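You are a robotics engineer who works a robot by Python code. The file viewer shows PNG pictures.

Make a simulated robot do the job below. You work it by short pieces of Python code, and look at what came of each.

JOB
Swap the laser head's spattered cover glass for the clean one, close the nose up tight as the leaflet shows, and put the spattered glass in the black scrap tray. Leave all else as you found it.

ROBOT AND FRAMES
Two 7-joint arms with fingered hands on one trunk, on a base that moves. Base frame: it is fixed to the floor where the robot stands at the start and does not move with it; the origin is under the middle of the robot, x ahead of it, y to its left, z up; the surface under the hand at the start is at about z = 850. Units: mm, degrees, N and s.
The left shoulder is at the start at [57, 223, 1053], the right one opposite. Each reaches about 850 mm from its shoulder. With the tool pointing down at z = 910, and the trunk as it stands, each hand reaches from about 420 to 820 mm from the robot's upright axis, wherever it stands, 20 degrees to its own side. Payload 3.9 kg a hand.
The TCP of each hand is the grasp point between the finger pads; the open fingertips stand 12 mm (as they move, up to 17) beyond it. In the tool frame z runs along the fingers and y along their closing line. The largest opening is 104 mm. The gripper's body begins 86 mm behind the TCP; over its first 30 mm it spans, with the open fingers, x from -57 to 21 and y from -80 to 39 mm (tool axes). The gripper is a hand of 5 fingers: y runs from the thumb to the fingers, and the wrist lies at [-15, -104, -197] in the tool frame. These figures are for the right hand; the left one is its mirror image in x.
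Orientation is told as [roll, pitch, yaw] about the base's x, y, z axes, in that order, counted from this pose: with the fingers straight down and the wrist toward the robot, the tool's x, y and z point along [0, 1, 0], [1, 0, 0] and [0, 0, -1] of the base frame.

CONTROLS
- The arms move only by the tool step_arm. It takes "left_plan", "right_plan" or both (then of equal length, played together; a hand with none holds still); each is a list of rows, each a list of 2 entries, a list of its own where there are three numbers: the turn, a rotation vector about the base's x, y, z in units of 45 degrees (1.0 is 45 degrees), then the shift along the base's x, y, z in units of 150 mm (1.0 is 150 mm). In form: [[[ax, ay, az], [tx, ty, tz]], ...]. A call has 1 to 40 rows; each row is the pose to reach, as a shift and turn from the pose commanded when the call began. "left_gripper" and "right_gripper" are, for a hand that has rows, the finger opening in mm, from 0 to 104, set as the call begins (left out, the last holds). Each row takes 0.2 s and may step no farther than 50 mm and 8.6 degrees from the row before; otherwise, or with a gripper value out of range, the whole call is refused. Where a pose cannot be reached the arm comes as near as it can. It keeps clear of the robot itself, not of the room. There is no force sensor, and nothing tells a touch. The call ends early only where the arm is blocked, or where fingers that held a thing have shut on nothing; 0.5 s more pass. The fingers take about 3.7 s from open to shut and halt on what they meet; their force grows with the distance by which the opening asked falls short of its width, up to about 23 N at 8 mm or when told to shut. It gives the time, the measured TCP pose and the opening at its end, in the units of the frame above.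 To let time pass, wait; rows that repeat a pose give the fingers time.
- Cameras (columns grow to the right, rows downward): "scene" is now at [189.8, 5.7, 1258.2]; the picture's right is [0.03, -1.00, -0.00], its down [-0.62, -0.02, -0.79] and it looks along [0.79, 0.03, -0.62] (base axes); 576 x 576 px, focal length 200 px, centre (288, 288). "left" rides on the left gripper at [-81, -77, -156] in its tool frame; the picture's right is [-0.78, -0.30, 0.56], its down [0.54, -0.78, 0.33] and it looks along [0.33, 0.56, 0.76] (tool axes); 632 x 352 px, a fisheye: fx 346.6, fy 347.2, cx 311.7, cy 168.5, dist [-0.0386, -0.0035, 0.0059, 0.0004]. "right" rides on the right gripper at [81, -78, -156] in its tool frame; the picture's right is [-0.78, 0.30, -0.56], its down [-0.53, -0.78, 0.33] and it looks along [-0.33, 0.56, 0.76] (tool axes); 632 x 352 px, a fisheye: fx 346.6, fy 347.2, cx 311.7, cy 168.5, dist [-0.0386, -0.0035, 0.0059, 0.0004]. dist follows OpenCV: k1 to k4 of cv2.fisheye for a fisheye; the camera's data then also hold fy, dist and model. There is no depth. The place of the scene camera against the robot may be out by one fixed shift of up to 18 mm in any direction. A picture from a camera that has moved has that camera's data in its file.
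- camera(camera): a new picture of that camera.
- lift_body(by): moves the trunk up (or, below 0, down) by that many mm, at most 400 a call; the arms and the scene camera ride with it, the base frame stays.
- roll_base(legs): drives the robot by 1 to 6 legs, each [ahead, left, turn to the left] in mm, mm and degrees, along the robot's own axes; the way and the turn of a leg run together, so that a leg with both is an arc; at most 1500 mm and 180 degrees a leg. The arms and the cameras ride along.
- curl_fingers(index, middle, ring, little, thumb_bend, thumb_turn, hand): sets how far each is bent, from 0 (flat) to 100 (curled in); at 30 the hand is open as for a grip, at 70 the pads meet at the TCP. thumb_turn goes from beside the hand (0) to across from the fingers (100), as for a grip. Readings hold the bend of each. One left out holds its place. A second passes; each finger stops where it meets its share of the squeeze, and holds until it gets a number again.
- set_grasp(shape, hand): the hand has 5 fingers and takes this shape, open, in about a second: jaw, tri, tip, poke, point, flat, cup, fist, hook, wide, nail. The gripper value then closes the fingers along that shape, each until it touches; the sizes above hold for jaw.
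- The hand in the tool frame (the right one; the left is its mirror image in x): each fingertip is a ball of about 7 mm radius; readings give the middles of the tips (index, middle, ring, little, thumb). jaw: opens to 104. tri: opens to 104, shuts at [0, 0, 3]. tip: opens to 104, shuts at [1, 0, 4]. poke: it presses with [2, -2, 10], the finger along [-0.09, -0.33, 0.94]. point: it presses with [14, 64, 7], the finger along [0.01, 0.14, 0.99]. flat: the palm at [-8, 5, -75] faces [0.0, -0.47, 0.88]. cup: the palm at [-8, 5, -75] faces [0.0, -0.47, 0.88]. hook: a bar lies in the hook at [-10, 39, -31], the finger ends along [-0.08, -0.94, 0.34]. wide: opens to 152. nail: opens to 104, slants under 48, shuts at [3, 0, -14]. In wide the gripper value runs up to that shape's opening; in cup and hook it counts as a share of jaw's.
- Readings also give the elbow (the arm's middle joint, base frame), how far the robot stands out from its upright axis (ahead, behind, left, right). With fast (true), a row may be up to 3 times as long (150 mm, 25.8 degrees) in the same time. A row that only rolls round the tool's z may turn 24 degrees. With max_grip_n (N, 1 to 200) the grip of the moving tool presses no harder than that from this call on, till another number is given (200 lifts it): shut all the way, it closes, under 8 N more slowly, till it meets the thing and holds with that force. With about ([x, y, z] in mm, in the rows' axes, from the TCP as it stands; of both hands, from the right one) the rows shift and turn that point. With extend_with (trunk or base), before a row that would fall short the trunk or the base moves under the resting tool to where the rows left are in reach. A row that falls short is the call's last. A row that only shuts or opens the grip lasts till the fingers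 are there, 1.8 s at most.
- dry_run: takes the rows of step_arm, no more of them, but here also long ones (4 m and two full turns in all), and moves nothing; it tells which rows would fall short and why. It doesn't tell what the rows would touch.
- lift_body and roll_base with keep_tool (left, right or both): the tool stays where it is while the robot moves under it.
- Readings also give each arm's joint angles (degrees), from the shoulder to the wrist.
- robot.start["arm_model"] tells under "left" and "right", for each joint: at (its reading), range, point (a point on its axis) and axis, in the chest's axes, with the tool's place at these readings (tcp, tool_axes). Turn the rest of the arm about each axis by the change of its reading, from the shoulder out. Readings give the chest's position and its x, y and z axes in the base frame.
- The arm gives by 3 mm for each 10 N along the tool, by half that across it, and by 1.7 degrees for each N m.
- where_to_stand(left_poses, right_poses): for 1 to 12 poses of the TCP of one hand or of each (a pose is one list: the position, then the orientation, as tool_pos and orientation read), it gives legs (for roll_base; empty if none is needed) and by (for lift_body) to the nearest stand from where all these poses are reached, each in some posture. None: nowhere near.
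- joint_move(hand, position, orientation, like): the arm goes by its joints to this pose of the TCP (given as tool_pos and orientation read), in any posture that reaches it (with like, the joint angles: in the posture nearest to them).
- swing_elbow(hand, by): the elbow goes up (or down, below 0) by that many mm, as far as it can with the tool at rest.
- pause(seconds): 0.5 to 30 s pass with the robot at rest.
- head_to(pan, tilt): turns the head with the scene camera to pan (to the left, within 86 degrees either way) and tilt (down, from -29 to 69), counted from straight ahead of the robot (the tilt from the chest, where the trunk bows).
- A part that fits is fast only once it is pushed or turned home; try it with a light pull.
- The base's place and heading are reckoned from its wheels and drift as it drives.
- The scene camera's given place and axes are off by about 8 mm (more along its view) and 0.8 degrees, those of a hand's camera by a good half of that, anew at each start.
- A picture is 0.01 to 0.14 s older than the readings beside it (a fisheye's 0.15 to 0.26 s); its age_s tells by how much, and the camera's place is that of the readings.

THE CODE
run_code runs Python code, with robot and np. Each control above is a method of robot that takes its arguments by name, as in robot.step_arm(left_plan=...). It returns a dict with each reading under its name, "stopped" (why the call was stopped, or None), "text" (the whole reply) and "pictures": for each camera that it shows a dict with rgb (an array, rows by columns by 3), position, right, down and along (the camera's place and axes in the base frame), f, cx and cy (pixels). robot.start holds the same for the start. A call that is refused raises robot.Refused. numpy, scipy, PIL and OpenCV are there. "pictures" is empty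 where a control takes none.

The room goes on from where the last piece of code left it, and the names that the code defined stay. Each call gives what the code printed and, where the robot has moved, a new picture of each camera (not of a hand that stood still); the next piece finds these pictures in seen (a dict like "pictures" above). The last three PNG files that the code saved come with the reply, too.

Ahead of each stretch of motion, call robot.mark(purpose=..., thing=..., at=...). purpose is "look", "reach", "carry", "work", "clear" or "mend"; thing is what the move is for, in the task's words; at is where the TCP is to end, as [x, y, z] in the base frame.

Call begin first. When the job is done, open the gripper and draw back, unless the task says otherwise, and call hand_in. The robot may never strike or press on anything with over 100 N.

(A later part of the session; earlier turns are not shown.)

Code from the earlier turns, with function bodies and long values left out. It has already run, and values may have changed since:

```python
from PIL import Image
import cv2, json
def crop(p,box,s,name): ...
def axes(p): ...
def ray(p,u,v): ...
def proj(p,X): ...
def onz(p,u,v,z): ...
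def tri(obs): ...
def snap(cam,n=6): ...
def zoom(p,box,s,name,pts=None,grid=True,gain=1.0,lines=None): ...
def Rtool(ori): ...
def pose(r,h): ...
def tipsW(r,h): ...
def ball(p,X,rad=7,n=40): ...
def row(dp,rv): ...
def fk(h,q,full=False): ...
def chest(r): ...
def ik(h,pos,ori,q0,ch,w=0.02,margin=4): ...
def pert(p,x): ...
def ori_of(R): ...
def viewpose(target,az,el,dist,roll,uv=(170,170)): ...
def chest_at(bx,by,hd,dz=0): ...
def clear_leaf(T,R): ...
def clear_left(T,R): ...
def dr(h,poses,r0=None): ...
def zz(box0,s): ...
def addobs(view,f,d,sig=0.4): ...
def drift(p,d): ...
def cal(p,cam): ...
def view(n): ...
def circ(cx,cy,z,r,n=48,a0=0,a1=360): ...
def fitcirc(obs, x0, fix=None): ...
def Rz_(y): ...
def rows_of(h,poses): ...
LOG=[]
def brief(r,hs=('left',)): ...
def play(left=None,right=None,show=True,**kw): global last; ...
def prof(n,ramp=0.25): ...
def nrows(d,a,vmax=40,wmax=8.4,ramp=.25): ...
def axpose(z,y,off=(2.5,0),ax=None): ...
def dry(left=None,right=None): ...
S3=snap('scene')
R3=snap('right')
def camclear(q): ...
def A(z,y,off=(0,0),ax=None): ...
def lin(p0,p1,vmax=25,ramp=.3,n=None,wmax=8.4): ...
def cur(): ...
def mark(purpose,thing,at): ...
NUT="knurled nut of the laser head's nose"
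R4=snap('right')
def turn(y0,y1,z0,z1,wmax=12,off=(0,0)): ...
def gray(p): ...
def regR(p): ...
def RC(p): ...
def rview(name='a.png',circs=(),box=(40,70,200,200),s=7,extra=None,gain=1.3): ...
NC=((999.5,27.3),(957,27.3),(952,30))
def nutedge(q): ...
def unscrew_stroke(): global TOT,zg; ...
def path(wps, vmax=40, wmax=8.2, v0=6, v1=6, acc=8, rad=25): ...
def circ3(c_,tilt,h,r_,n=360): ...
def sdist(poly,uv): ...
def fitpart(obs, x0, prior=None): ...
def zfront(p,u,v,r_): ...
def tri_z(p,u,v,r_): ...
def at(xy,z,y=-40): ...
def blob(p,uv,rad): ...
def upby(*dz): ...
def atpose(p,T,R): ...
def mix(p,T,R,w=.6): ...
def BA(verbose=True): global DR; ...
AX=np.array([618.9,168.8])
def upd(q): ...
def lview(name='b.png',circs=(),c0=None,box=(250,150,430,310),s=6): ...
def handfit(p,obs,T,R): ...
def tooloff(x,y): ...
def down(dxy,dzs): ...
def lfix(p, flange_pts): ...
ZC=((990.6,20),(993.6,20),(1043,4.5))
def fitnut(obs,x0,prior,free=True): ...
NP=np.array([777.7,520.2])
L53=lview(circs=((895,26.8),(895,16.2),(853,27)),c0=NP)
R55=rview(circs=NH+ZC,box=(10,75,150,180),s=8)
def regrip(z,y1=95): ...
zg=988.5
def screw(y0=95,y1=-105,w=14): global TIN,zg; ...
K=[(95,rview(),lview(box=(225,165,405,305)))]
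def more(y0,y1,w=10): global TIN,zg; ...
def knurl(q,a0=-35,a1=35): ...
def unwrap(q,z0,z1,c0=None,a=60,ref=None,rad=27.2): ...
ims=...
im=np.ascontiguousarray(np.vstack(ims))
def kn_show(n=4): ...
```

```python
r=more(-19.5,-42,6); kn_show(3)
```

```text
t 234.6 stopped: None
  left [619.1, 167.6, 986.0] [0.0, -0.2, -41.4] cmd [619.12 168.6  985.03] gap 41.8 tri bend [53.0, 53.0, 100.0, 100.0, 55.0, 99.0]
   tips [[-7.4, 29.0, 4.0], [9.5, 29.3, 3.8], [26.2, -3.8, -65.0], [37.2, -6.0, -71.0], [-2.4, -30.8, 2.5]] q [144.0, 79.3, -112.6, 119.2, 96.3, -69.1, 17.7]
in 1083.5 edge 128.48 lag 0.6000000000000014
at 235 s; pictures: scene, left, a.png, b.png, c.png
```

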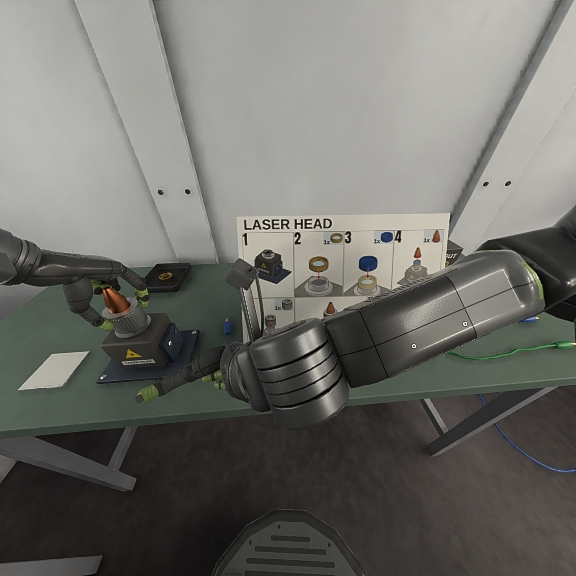

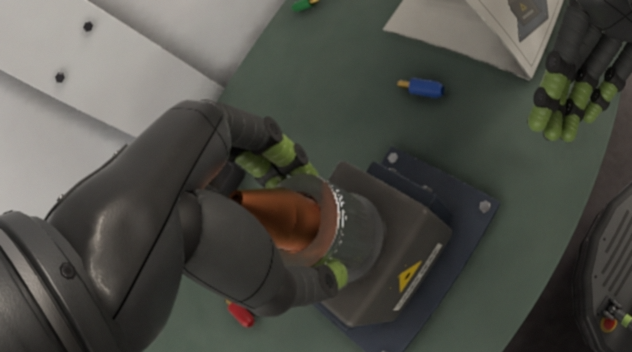

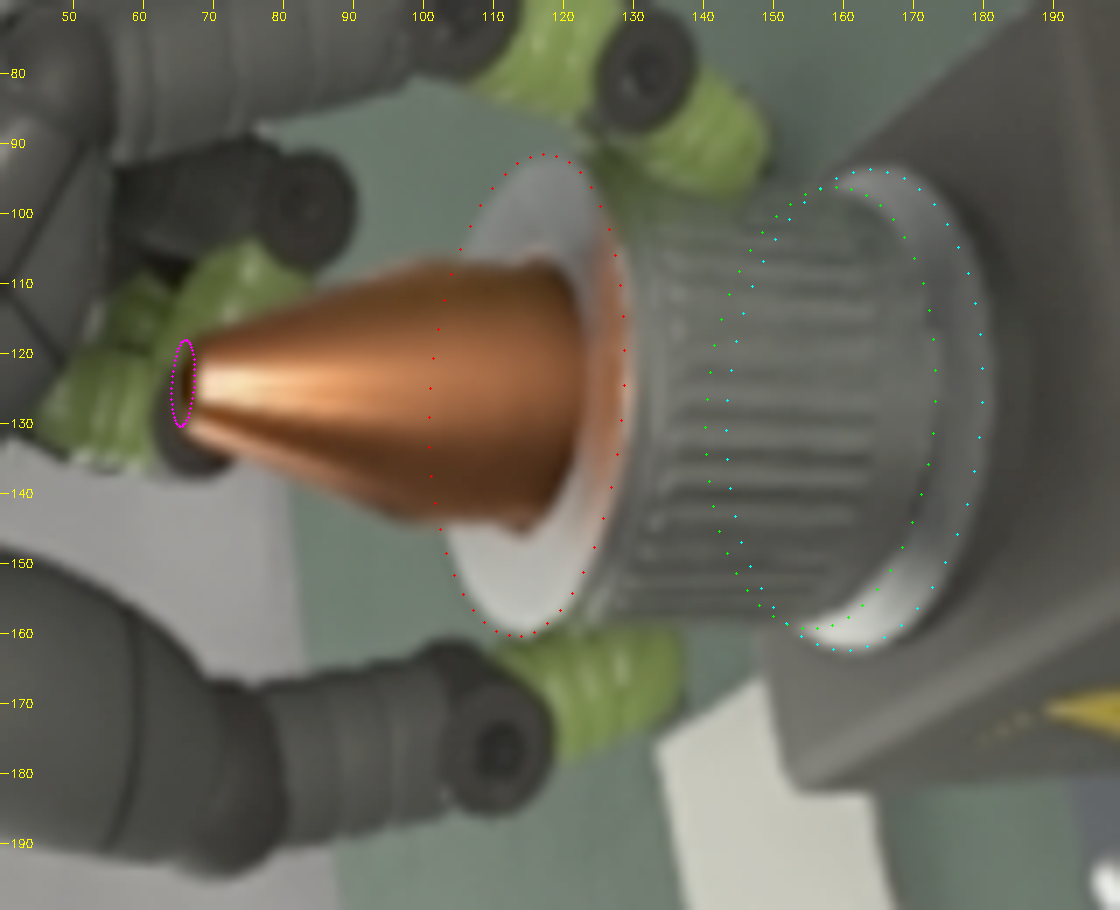

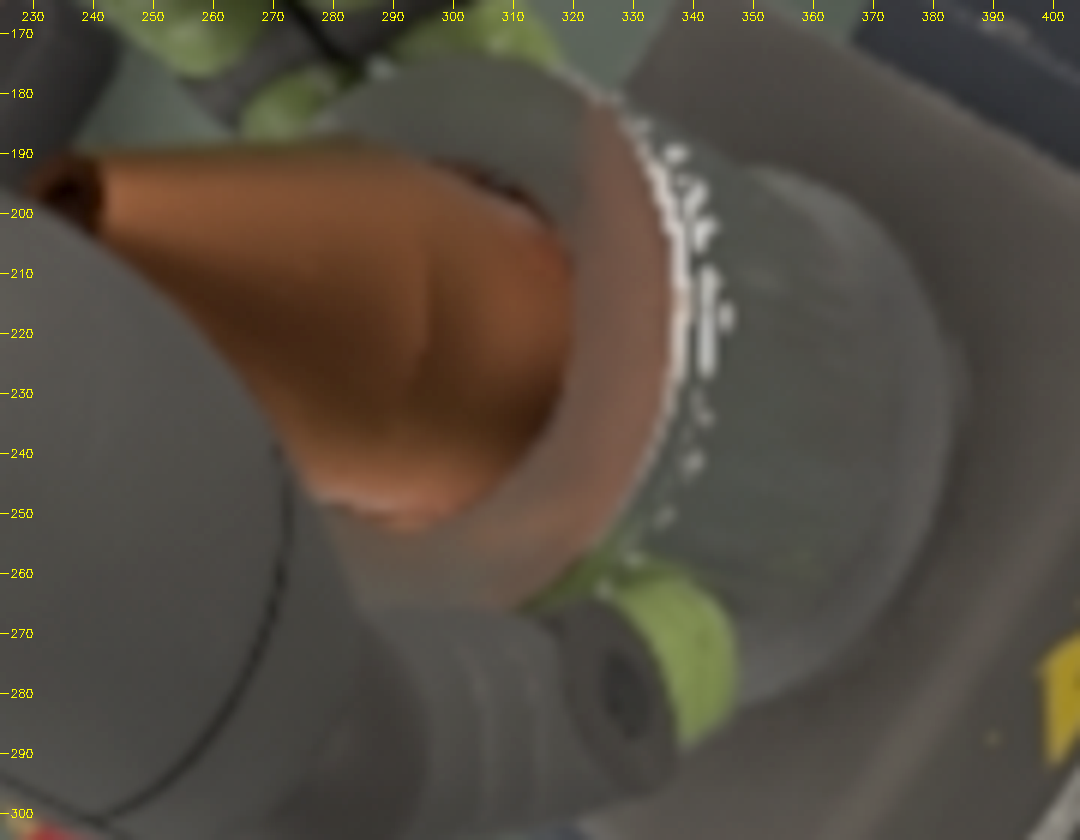

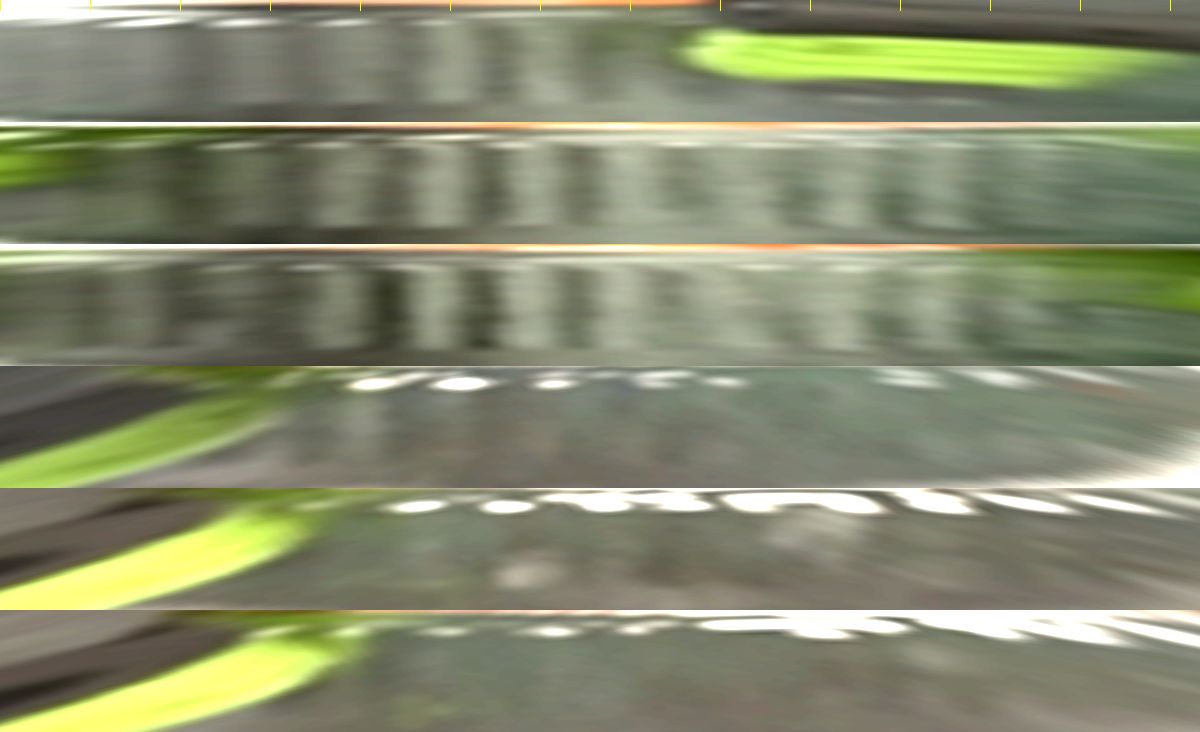

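```python
print(LOG[-1].keys())
for i,l in enumerate(LOG):
    tk=[k for k in l if 'tip' in k and 'left' in k][0]
    T=np.array(l[tk])
    g=[k for k in l if 'left' in k and ('open' in k or 'gap' in k or 'grip' in k)][0]
    pk=[k for k in l if 'left' in k and 'pos' in k][0]
    if i<28 or i>72: print(i,round(l.get('time',l.get('t',0)),1),l[pk],l['left_orientation'],l[g],T[[0,1,4]][:,:2].tolist())
def phase(q,c0=280,c1=1000):
    im=unwrap(q,960,1000).astype(float).mean(2)
    pr=im[35:95,c0:c1].mean(0); x=np.arange(c0,c1)
    from scipy.ndimage import gaussian_filter1d as g
    pr=pr-g(pr,50)
    w=np.hanning(len(pr))
    best=[]
    z=(pr*w*np.exp(-2j*np.pi*(x-600)/100)).sum()
    return np.degrees(np.angle(z))/360*9,abs(z)
for y,q,_ in K: print(y,np.round(phase(q),2),np.round(phase(q,200,600),2),round(nutedge(q),2))
ims=[unwrap(q,960,1000) for _,q,_ in K]
Image.fromarray(np.vstack(ims)).save('c.png')
```

```text
dict_keys(['stopped', 'text', 't', 'left_tool_pos', 'left_orientation', 'left_finger_gap', 'left_shape', 'left_bend', 'left_fingertips', 'left_joint angles', 'left_elbow', 'right_tool_pos', 'right_orientation', 'right_finger_gap', 'right_shape', 'right_bend', 'right_fingertips', 'right_joint angles', 'right_elbow', "left joints allow a turn about the tool's z of", 'trunk travel left (down, up)', 'robot x, y, heading', 'stands out', 'chest position', 'chest axes', 'head pan, tilt'])
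0 12.8 [618.1, 170.3, 1030.0] [0.1, -0.1, -160.0] 86.0 [[-8.5, 49.1], [8.8, 50.7], [0.9, -49.9]]
1 14.0 [620.0, 168.3, 984.7] [0.1, -0.1, -160.0] 71.0 [[-9.9, 42.8], [7.3, 43.5], [0.0, -44.1]]
2 15.4 [620.1, 168.6, 985.0] [0.1, 0.0, -160.0] 43.5 [[-8.9, 30.2], [9.6, 30.6], [0.1, -31.0]]
3 23.2 [619.7, 168.2, 985.6] [0.3, 0.0, 90.0] 40.6 [[-9.1, 29.9], [8.6, 29.9], [0.1, -31.0]]
4 23.8 [619.0, 166.5, 987.7] [0.5, 0.1, 90.0] 40.7 [[-9.1, 29.9], [8.6, 29.9], [0.1, -31.0]]
5 24.5 [617.8, 166.9, 987.7] [0.2, -0.1, 89.8] 49.6 [[-8.4, 32.2], [9.5, 32.2], [-0.6, -33.6]]
6 25.3 [618.0, 166.8, 987.3] [0.2, 0.1, 89.7] 66.9 [[-8.8, 40.6], [8.0, 40.8], [-0.4, -42.1]]
7 28.3 [619.7, 168.3, 987.7] [-0.3, -0.3, -105.2] 66.4 [[-8.8, 40.6], [8.0, 40.8], [0.0, -41.0]]
8 29.7 [618.8, 168.0, 987.0] [-0.4, -0.2, -105.0] 42.6 [[-8.9, 29.2], [9.2, 28.3], [0.4, -31.4]]
9 32.7 [618.6, 169.3, 988.2] [-0.2, 0.2, 14.9] 40.8 [[-8.9, 29.2], [8.3, 29.9], [0.4, -31.4]]
10 35.1 [617.5, 167.1, 988.3] [0.1, 0.1, 94.9] 40.9 [[-8.9, 29.2], [8.9, 29.2], [-0.3, -30.9]]
11 36.7 [618.3, 166.6, 992.0] [0.1, 0.1, 94.9] 66.7 [[-9.2, 39.6], [8.9, 40.0], [0.0, -40.5]]
12 39.9 [619.7, 168.4, 987.8] [-0.1, -0.4, -105.2] 66.2 [[-9.2, 39.6], [8.9, 40.0], [0.0, -40.5]]
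13 41.2 [618.1, 168.8, 987.7] [-0.1, -0.2, -104.8] 42.9 [[-9.3, 29.9], [9.2, 28.9], [0.6, -32.0]]
14 44.4 [618.3, 168.7, 988.8] [-0.1, 0.0, 15.1] 41.2 [[-9.3, 29.9], [7.6, 28.9], [-1.0, -30.7]]
15 46.5 [618.3, 167.6, 989.4] [-0.1, 0.1, 94.8] 41.3 [[-9.3, 29.9], [8.4, 30.2], [-1.0, -30.7]]
16 48.0 [618.6, 170.1, 993.2] [0.1, 0.0, 95.1] 69.0 [[-9.4, 39.7], [9.1, 39.9], [-1.7, -41.9]]
17 50.8 [617.1, 167.9, 989.0] [-0.1, -0.3, -104.9] 68.5 [[-9.4, 39.7], [9.1, 39.9], [-0.1, -40.9]]
18 52.2 [618.9, 167.9, 987.8] [-0.1, -0.1, -104.9] 42.7 [[-9.3, 29.3], [8.7, 29.0], [1.1, -32.3]]
19 55.1 [619.8, 169.3, 989.3] [0.0, -0.2, 15.0] 40.7 [[-9.3, 29.3], [8.7, 29.0], [0.6, -32.0]]
20 57.1 [618.6, 169.9, 989.6] [0.1, -0.1, 95.0] 40.4 [[-9.3, 29.3], [8.7, 29.0], [-0.1, -31.8]]
21 58.6 [617.5, 168.2, 993.4] [0.1, 0.0, 94.9] 67.8 [[-9.0, 39.5], [7.5, 40.1], [0.3, -41.0]]
22 61.5 [619.3, 170.1, 989.1] [-0.2, -0.2, -105.1] 67.7 [[-9.0, 39.5], [7.5, 40.1], [0.3, -41.0]]
23 62.9 [619.5, 168.3, 987.7] [-0.2, -0.1, -104.8] 42.3 [[-9.0, 30.1], [9.0, 29.6], [0.1, -30.7]]
24 66.7 [619.0, 169.0, 990.5] [-0.1, 0.0, 94.7] 40.3 [[-7.3, 30.0], [9.0, 29.6], [0.8, -31.8]]
25 68.5 [619.2, 168.1, 995.0] [0.1, -0.1, 94.9] 65.4 [[-9.4, 40.3], [8.6, 39.7], [0.3, -41.1]]
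26 71.4 [618.4, 168.1, 989.0] [-0.1, -0.3, -104.9] 65.4 [[-9.4, 40.3], [8.6, 39.7], [0.3, -41.1]]
27 72.8 [618.3, 167.9, 988.8] [-0.1, -0.1, -104.9] 42.7 [[-8.2, 30.0], [9.2, 30.0], [0.0, -31.5]]
73 176.8 [621.4, 167.6, 990.8] [0.0, 0.0, 85.0] 46.1 [[-8.0, 29.0], [7.8, 30.6], [0.1, -31.4]]
74 182.6 [615.1, 168.4, 991.0] [-0.1, -0.1, -104.9] 46.3 [[-8.7, 28.4], [9.9, 29.5], [0.1, -31.4]]
75 185.0 [617.2, 168.3, 988.4] [-0.2, -0.1, -104.9] 65.8 [[-8.9, 39.7], [9.4, 39.8], [-0.5, -40.7]]
76 187.7 [618.9, 168.7, 989.3] [-0.2, 0.0, 95.1] 65.8 [[-8.9, 39.7], [9.4, 39.8], [-0.5, -40.7]]
77 189.1 [619.0, 168.2, 989.4] [-0.2, 0.0, 94.9] 42.1 [[-9.4, 28.6], [9.0, 29.1], [-2.1, -31.5]]
78 193.0 [617.8, 168.3, 987.0] [0.2, -0.2, -105.0] 41.4 [[-9.4, 28.6], [8.8, 29.8], [0.2, -32.1]]
79 194.6 [619.8, 168.9, 987.0] [0.1, 0.1, -104.9] 67.6 [[-9.3, 40.1], [7.9, 40.1], [0.2, -40.8]]
80 197.5 [619.4, 169.7, 989.1] [0.0, 0.0, 95.0] 67.6 [[-9.3, 40.1], [7.9, 40.1], [0.2, -40.8]]
81 198.9 [618.9, 169.0, 988.3] [0.0, 0.1, 94.9] 42.3 [[-9.5, 28.4], [8.2, 29.0], [-0.8, -31.4]]
82 202.8 [617.4, 168.5, 986.8] [0.3, -0.1, -105.0] 41.1 [[-9.4, 28.4], [8.2, 29.0], [-0.8, -31.4]]
83 204.4 [619.0, 167.7, 987.3] [-0.1, -0.3, -105.0] 66.4 [[-8.9, 39.3], [9.4, 39.9], [1.0, -42.0]]
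84 207.2 [617.8, 167.3, 987.3] [-0.1, 0.0, 95.0] 66.5 [[-8.9, 39.3], [9.4, 39.9], [1.0, -42.0]]
85 208.6 [617.7, 167.1, 987.1] [-0.1, 0.0, 94.9] 43.1 [[-9.2, 31.1], [9.2, 30.1], [0.3, -30.9]]
86 212.4 [618.9, 167.8, 987.0] [0.1, -0.4, -105.0] 41.5 [[-10.6, 29.1], [9.1, 28.8], [-0.1, -32.5]]
87 214.0 [617.0, 167.2, 984.5] [0.0, -0.1, -105.0] 66.6 [[-9.1, 40.6], [9.5, 40.3], [-0.6, -40.5]]
88 216.9 [617.9, 169.1, 985.8] [0.0, 0.1, 95.3] 66.6 [[-9.1, 40.6], [9.5, 40.3], [-0.6, -40.5]]
89 218.3 [618.1, 169.7, 985.3] [0.1, 0.2, 95.1] 42.7 [[-8.3, 29.9], [8.7, 29.3], [0.3, -31.5]]
90 220.9 [620.5, 169.7, 985.7] [-0.2, 0.1, -5.2] 42.0 [[-8.3, 29.9], [9.2, 29.5], [-1.1, -31.3]]
91 222.5 [618.2, 169.1, 985.0] [-0.1, 0.0, -50.2] 41.9 [[-8.3, 29.9], [9.2, 29.5], [0.8, -30.8]]
92 224.6 [618.3, 169.0, 985.4] [-0.3, -0.3, -81.5] 40.9 [[-8.3, 29.9], [9.2, 29.5], [0.3, -30.7]]
93 226.8 [619.2, 168.2, 986.4] [-0.3, -0.1, -81.6] 65.0 [[-9.1, 39.6], [8.8, 39.5], [0.6, -41.3]]
94 229.3 [619.6, 168.7, 985.6] [0.0, 0.2, 75.4] 65.0 [[-9.1, 39.6], [9.2, 41.2], [0.6, -41.3]]
95 230.7 [620.1, 168.7, 985.0] [0.0, 0.1, 75.1] 42.8 [[-9.2, 28.7], [9.9, 29.3], [-0.1, -31.2]]
96 233.2 [618.7, 167.5, 986.3] [-0.2, 0.0, -19.3] 41.8 [[-9.2, 28.7], [8.5, 28.4], [-2.1, -31.1]]
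97 234.6 [619.1, 167.6, 986.0] [0.0, -0.2, -41.4] 41.8 [[-7.4, 29.0], [9.5, 29.3], [-2.4, -30.8]]
95 [  -0.8  3073.81] [  -1.1  2779.56] 127.34
-5 [  -1.08 3645.29] [  -1.4  2974.38] 127.7
-50 [  -1.67 3809.21] [  -1.94 3149.88] 127.73
-81.5 [  -4.05 3665.98] [  -4.44 3267.11] 127.56
75 [  -3.82 1819.44] [   4.38 1501.44] 127.72
-19.5 [  -3.38 3989.61] [  -3.66 2485.38] 128.66
-42 [  -2.56 4304.48] [  -3.04 3571.25] 128.48
at 235 s; pictures: c.png
```

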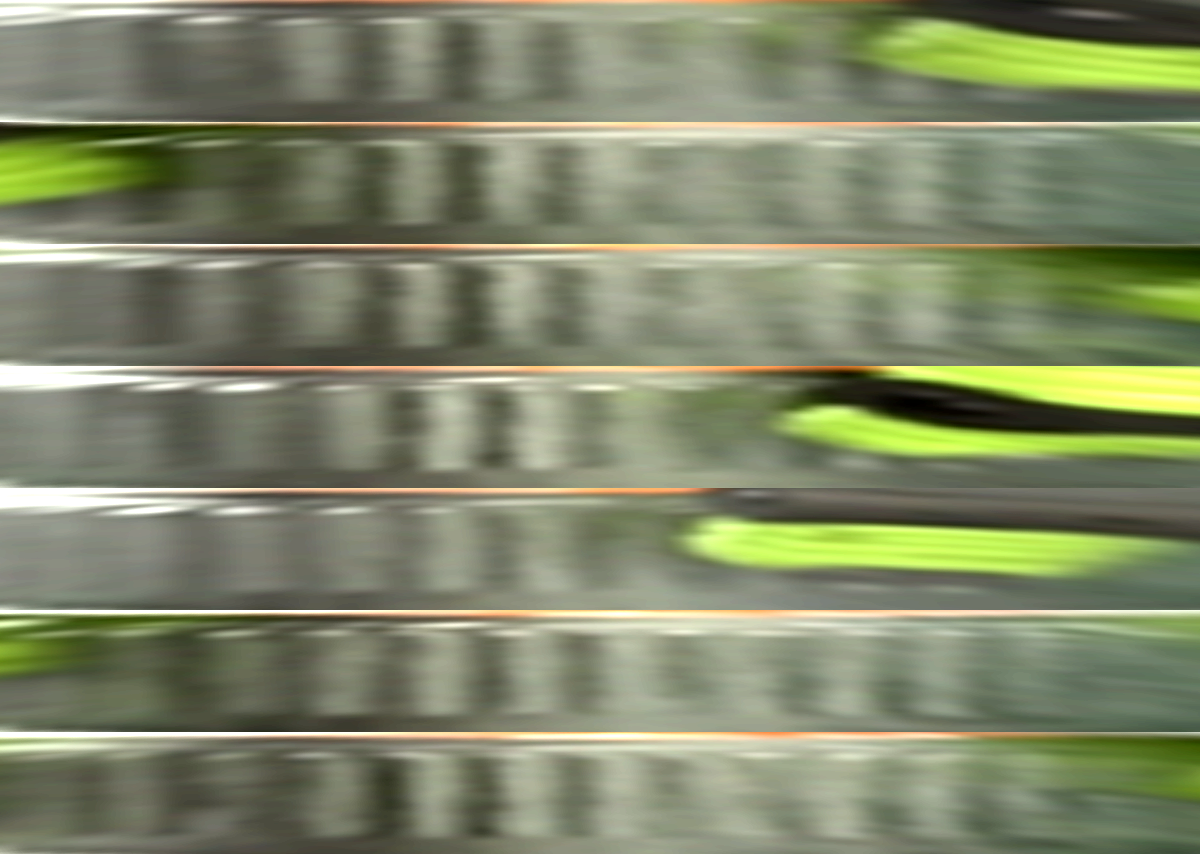

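```python
r=more(-42,-57,6); kn_show(3)
for y,q,_ in K[-3:]: print(y,np.round(phase(q),2),np.round(phase(q,200,600),2),round(nutedge(q),2))
```

```text
t 235.9 stopped: None
  left [618.4, 167.3, 986.0] [-0.2, -0.2, -56.0] cmd [619.06 168.55 984.96] gap 41.8 tri bend [53.0, 53.0, 100.0, 100.0, 55.0, 100.0]
   tips [[-8.1, 30.3, 4.2], [9.5, 29.3, 3.8], [26.2, -3.8, -65.0], [37.2, -6.0, -71.0], [-2.2, -31.5, 2.7]] q [144.0, 78.9, -114.2, 114.2, 107.2, -67.5, -2.6]
in 1098.5 edge 128.74 lag 1.0
-19.5 [  -3.38 3989.61] [  -3.66 2485.38] 128.66
-42 [  -2.56 4304.48] [  -3.04 3571.25] 128.48
-57 [   0.25 3889.93] [  -0.24 3146.29] 128.74
at 236 s; pictures: scene, left, a.png, b.png, c.png
```

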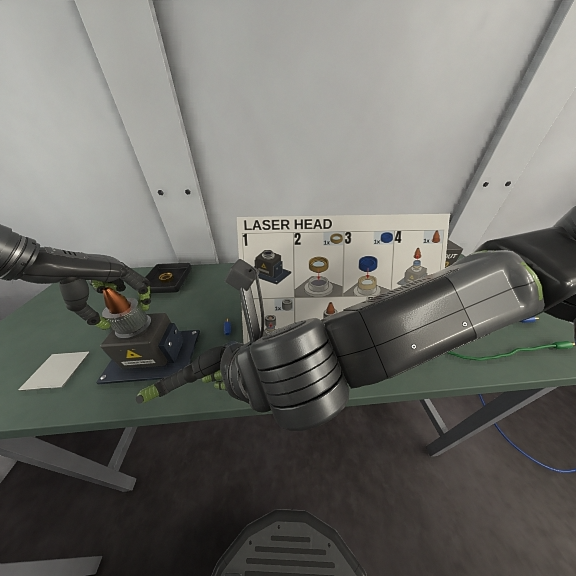

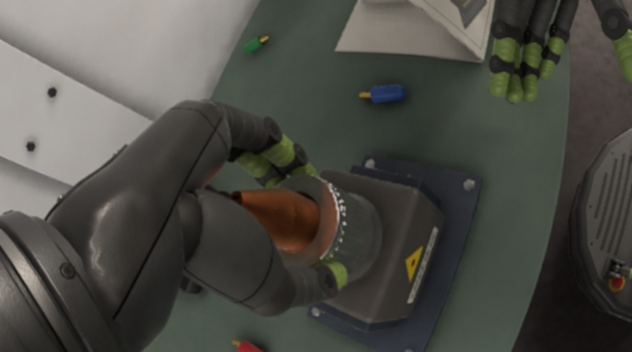

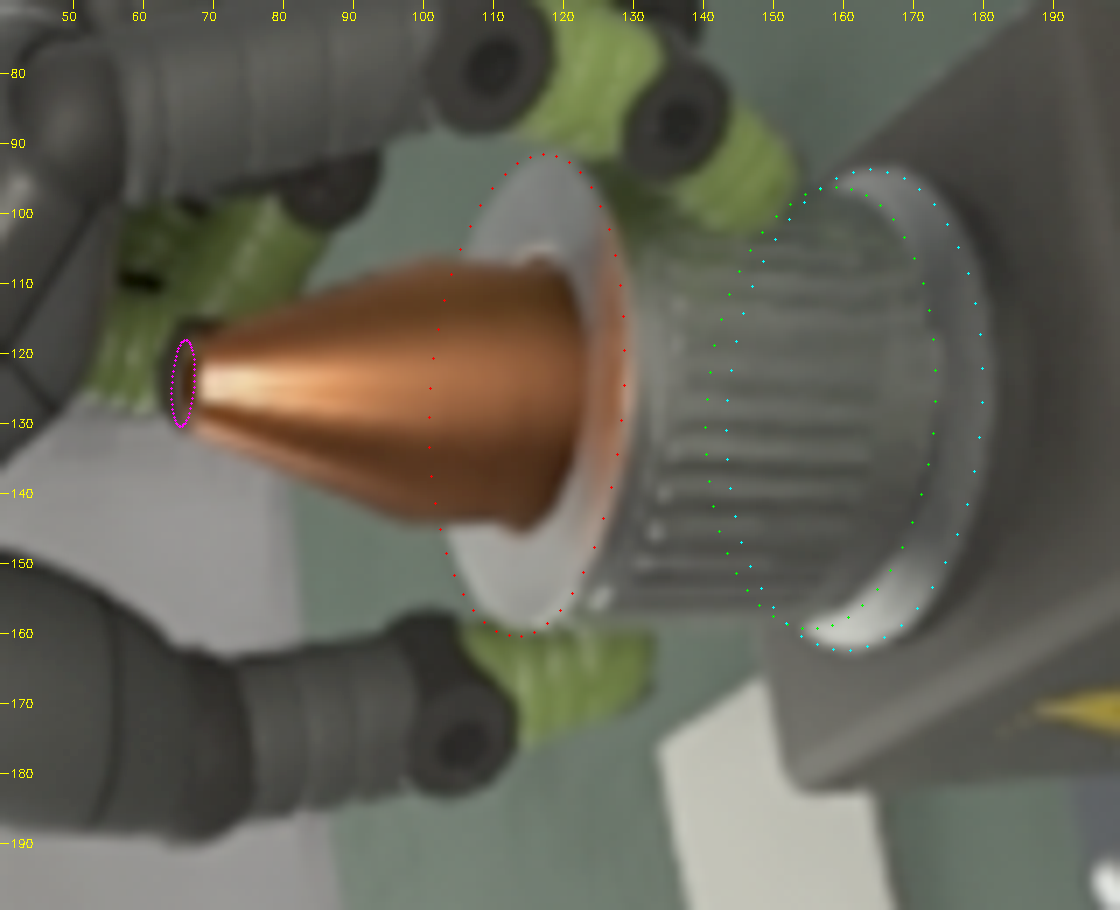

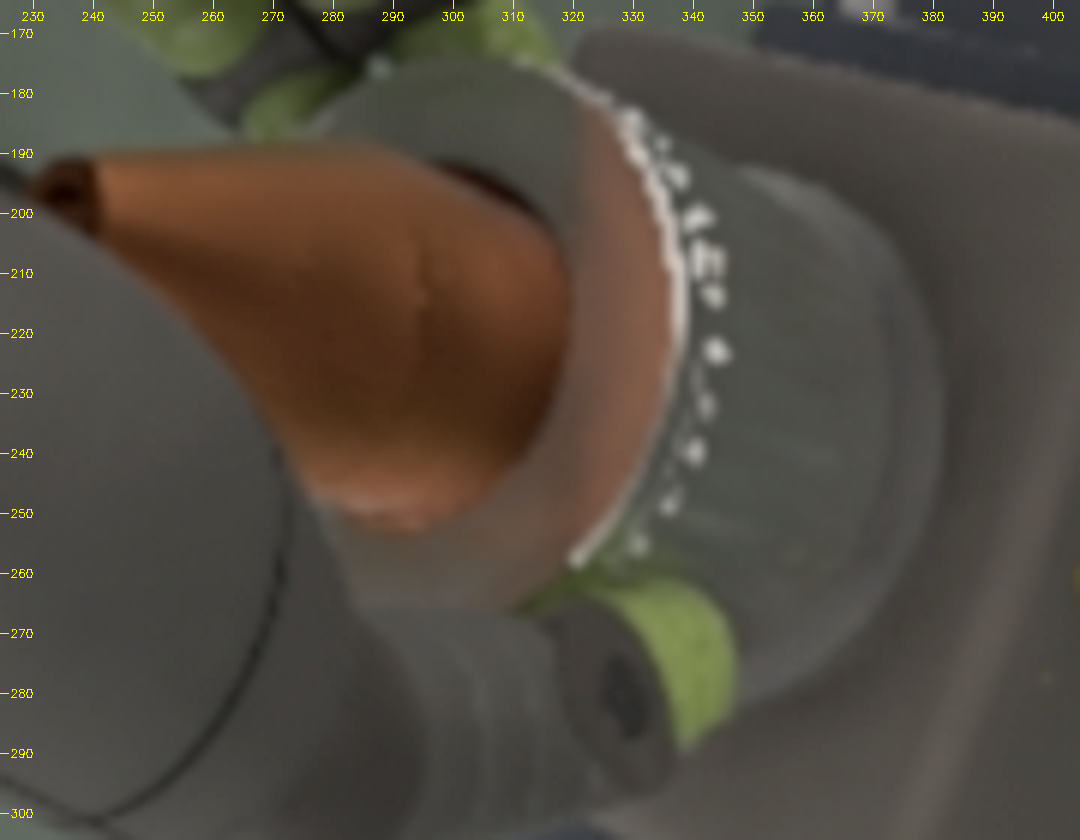

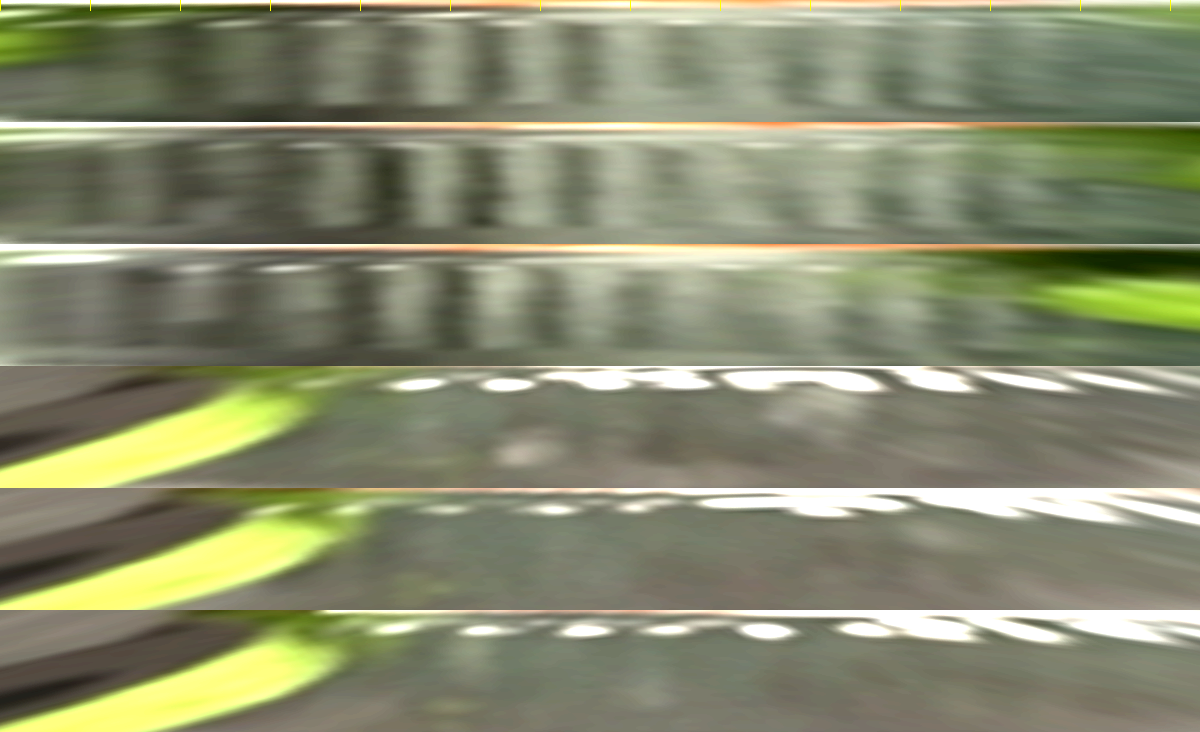

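```python
r=more(-57,-81,6); kn_show(3)
for y,q,_ in K[-3:]: print(y,np.round(phase(q),2),np.round(phase(q,200,600),2),round(nutedge(q),2))
```

```text
t 237.5 stopped: None
  left [624.1, 168.7, 985.8] [0.3, -0.2, -80.4] cmd [618.95 168.5  984.86] gap 38.3 tri bend [53.0, 56.0, 100.0, 100.0, 58.0, 100.0]
   tips [[-9.1, 29.6, 5.3], [9.5, 26.4, 2.8], [26.2, -3.8, -65.0], [37.2, -6.0, -71.0], [9.8, -26.9, 0.0]] q [137.7, 75.2, -110.7, 104.0, 123.3, -72.2, -34.7]
in 1122.5 edge 128.46 lag 0.5999999999999943
-42 [  -2.56 4304.48] [  -3.04 3571.25] 128.48
-57 [   0.25 3889.93] [  -0.24 3146.29] 128.74
-81 [   1.29 3667.17] [   0.9  2718.72] 128.46
at 237 s; pictures: scene, left, a.png, b.png, c.png
```

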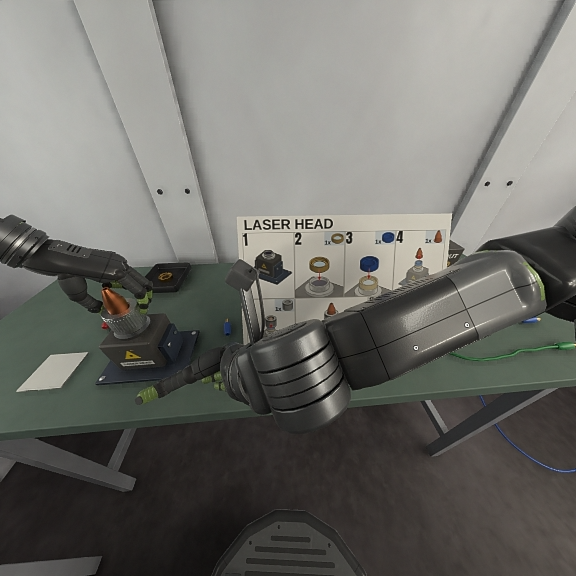

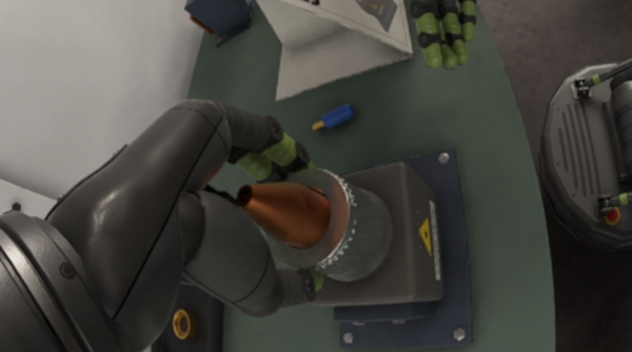

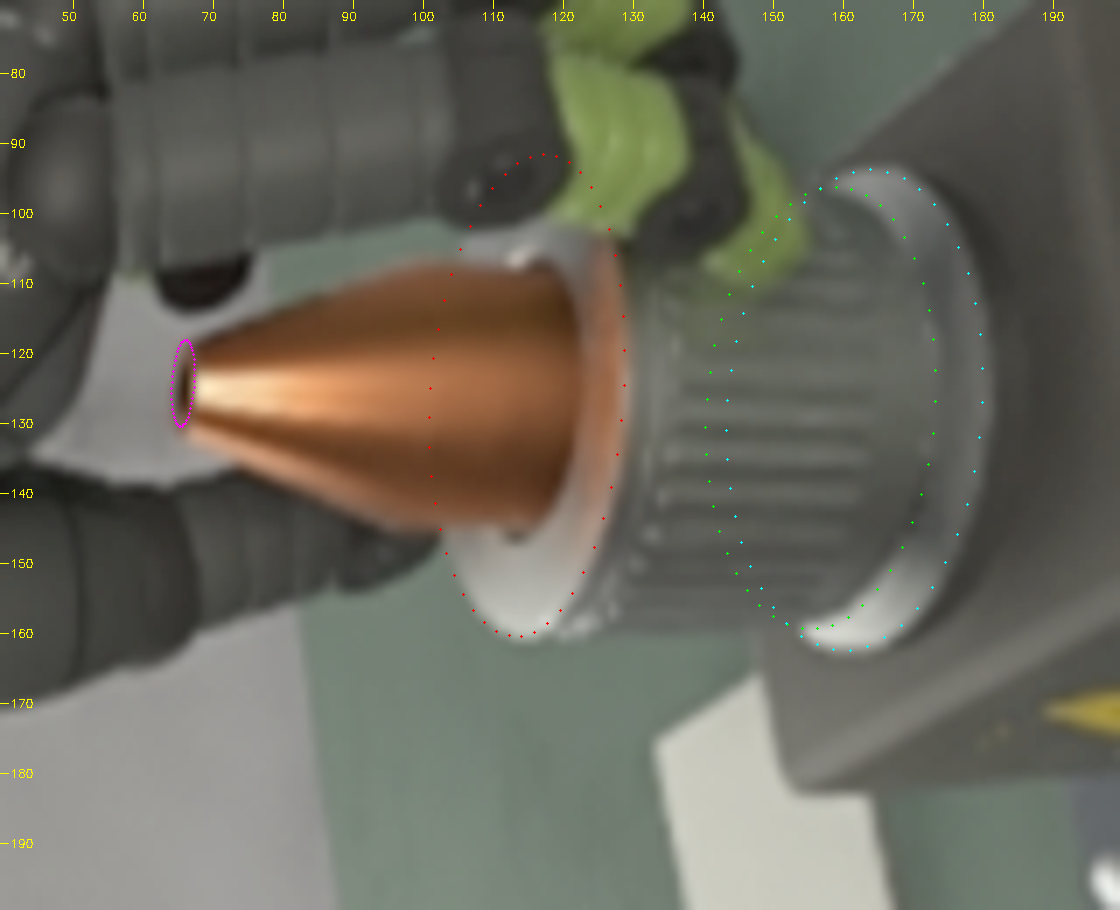

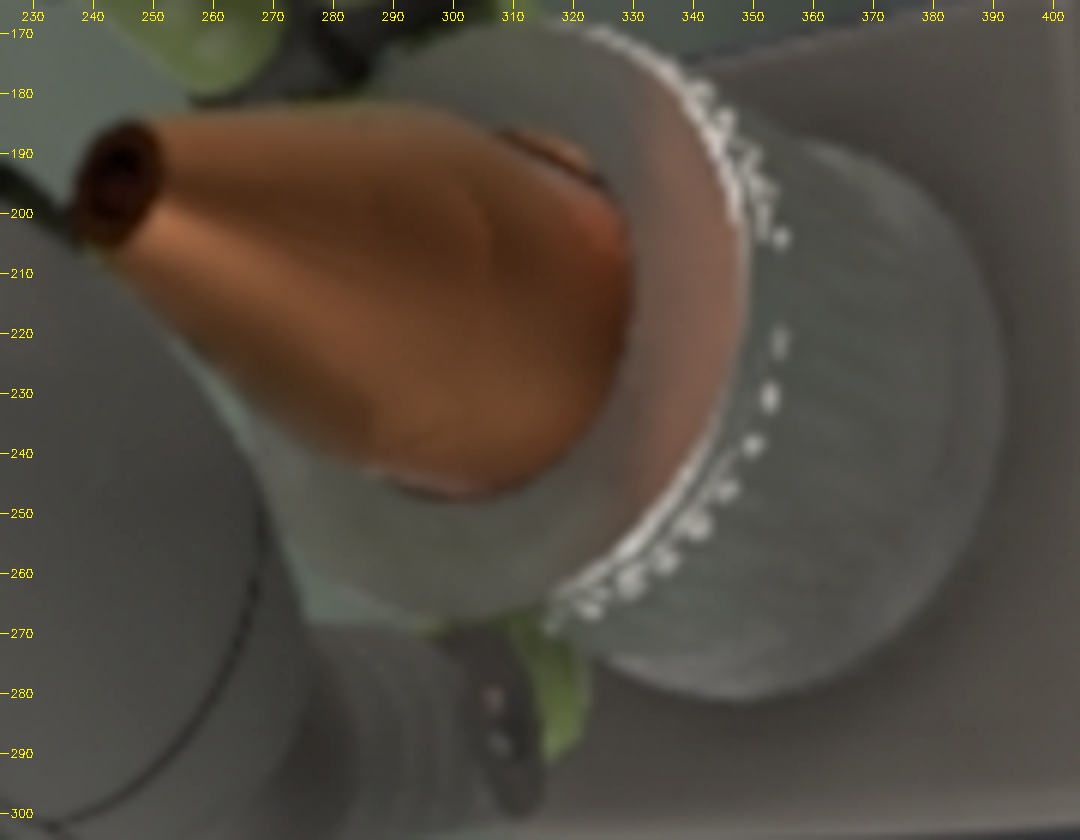

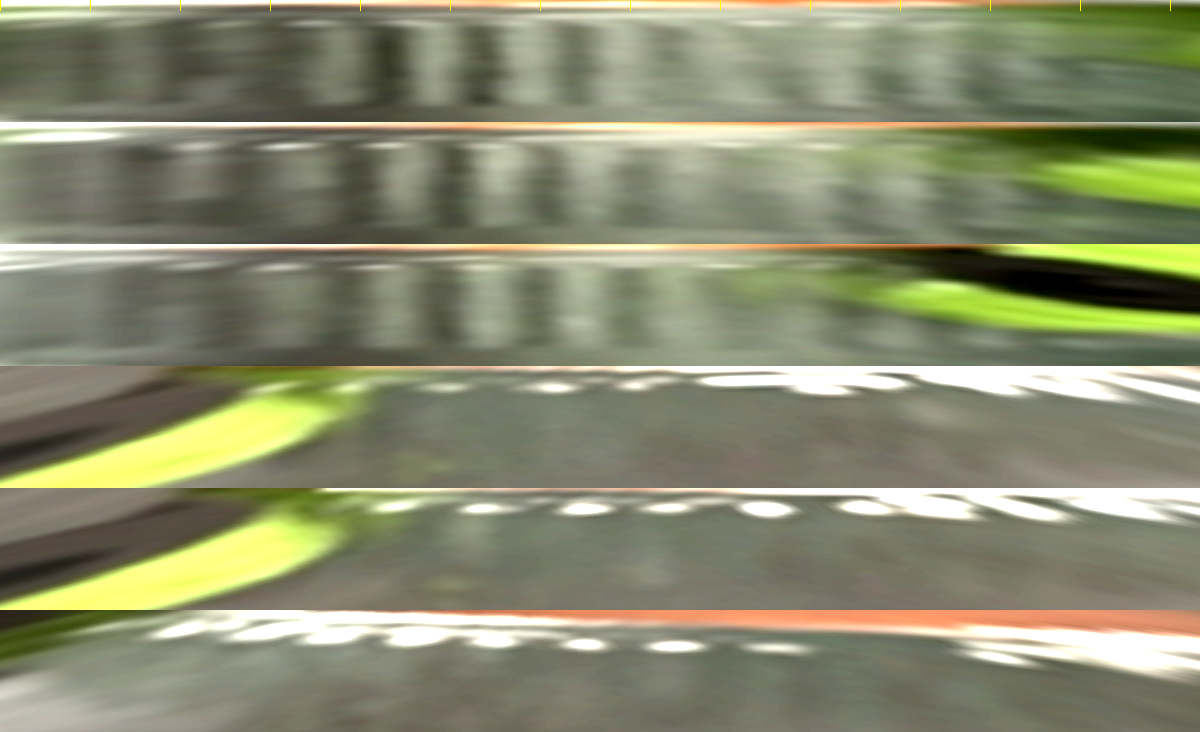

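```python
t=cur()[0].copy(); y=-81
P_=path([[*t,y],[t[0],t[1],1105,y],[520,320,1130,-45]],rad=30)
print(len(P_)); print(np.round([p[0] for p in P_],0).tolist())
print(dry(P_))
mark('clear',NUT,P_[-1][0])
r=play([cur()],left_gripper=70)
if r['left_finger_gap']>60 and not r['stopped']:
    r=play(P_,left_gripper=100)
RF=rview(circs=NC+ZC[2:]); print('edge',nutedge(RF),phase(RF))
```

```text
11
[[619.0, 169.0, 995.0], [619.0, 169.0, 1013.0], [619.0, 169.0, 1039.0], [619.0, 169.0, 1072.0], [611.0, 181.0, 1106.0], [589.0, 214.0, 1112.0], [568.0, 247.0, 1118.0], [550.0, 275.0, 1123.0], [535.0, 296.0, 1126.0], [526.0, 311.0, 1129.0], [520.0, 320.0, 1130.0]]
every row is in reach
t 239.2 stopped: None
  left [618.9, 167.7, 985.0] [-0.1, 0.1, -81.2] cmd [618.95 168.5  984.86] gap 71.7 tri bend [43.0, 43.0, 96.0, 97.0, 42.0, 99.0]
   tips [[-8.3, 42.6, 4.2], [7.5, 42.5, 3.4], [24.5, -8.0, -57.0], [35.9, -9.0, -62.3], [0.4, -43.1, 3.0]] q [137.4, 75.0, -110.8, 104.0, 123.9, -72.5, -35.1]
t 241.9 stopped: None
  left [518.8, 321.2, 1129.8] [-0.2, -0.3, -45.3] cmd [ 520.  320. 1130.] gap 97.5 tri bend [32.0, 31.0, 95.0, 97.0, 33.0, 98.0]
   tips [[-9.0, 57.1, 3.5], [8.4, 57.3, 3.8], [25.5, -6.9, -55.8], [36.7, -9.0, -61.7], [-0.4, -57.4, 2.2]] q [154.7, 89.8, -84.9, 105.9, 114.0, -109.3, 1.9]
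edge 128.77334611505808 (np.float64(0.204323000124755), np.float64(3909.9704333988916))
at 242 s; pictures: scene, left, a.png
```

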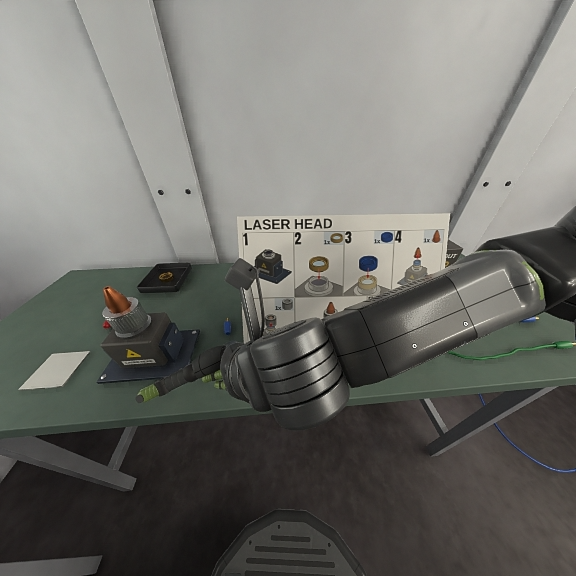

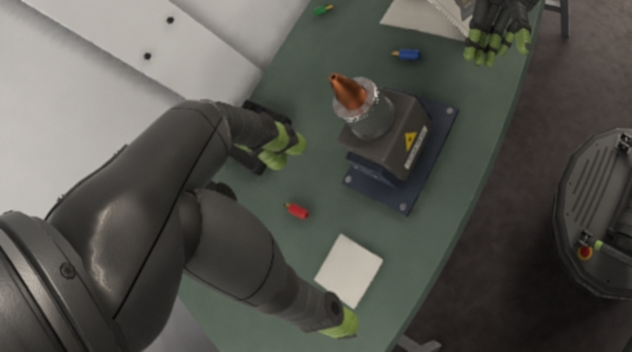

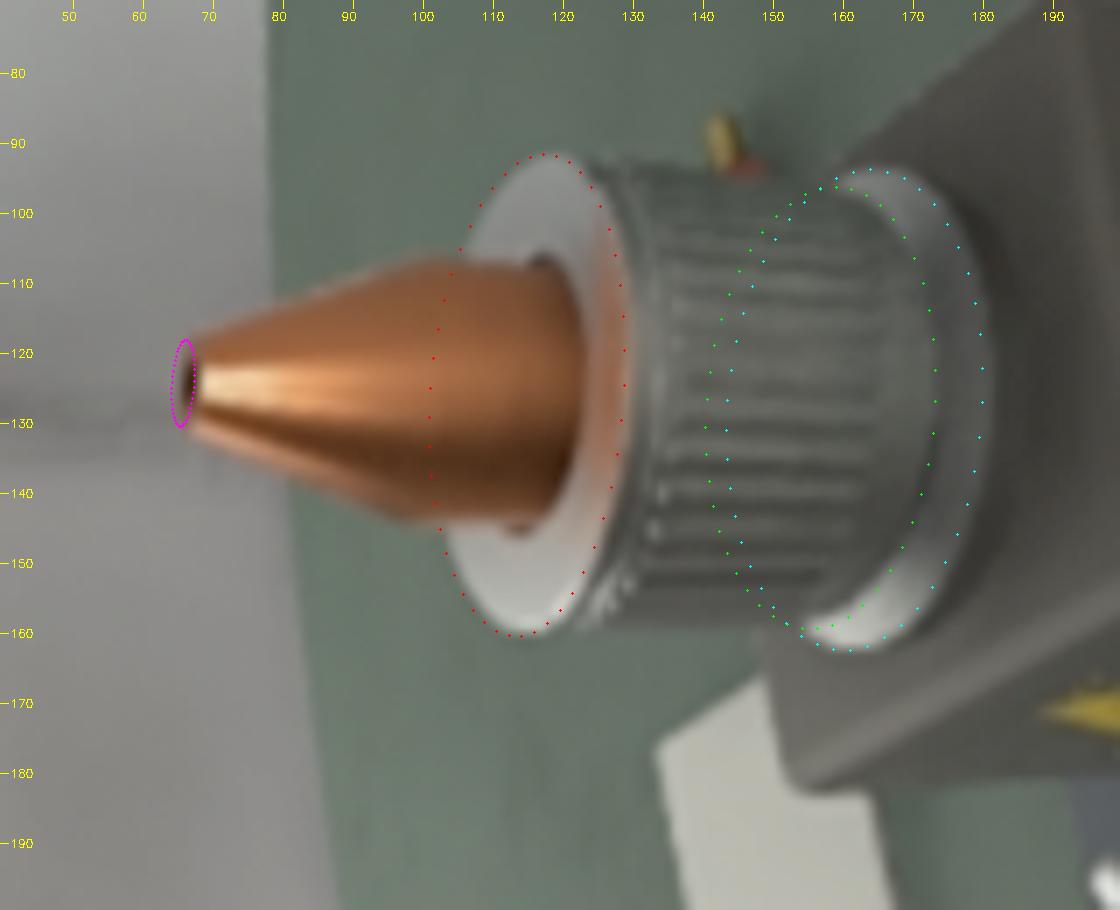

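```python
SF=snap('scene')
def crop(p,b,s): return np.array(Image.fromarray(p['rgb']).crop(b).resize(((b[2]-b[0])*s,(b[3]-b[1])*s),Image.BICUBIC))
for n in ('S2','S3'): print(n,globals()[n]['position'],globals()[n]['along'])
print(SF['position'],SF['along'])
for n in ('R3','R4','R5','R6','R7'): print(n,np.round(globals()[n]['position'],1),round(nutedge(globals()[n]),2))
print(np.round(RF['position'],1))
b=(0,200,576,440)
Image.fromarray(np.vstack([crop(S3,b,2),crop(SF,b,2)])).save('a.png')
b=(50,80,195,175)
Image.fromarray(np.vstack([crop(R4,b,6),crop(RF,b,6)])).save('b.png')
Image.fromarray(crop(SF,(80,245,240,395),6)).save('c.png')
```

```text
S2 [ 282.5  -45.1 1258.1] [ 0.76 -0.22 -0.62]
S3 [ 283.1  -45.2 1258. ] [ 0.76 -0.22 -0.62]
[ 282.2  -44.  1257.6] [ 0.76 -0.22 -0.62]
R3 [ 466.   -38.8 1115.5] 127.8
R4 [ 466.1  -38.8 1115.5] 128.2
R5 [ 466.1  -38.8 1115.5] 126.54
R6 [ 467.3  -37.8 1115.8] 126.61
R7 [ 466.5  -37.3 1116.5] 127.31
[ 468.5  -41.7 1123.2]
at 242 s; pictures: a.png, b.png, c.png
```

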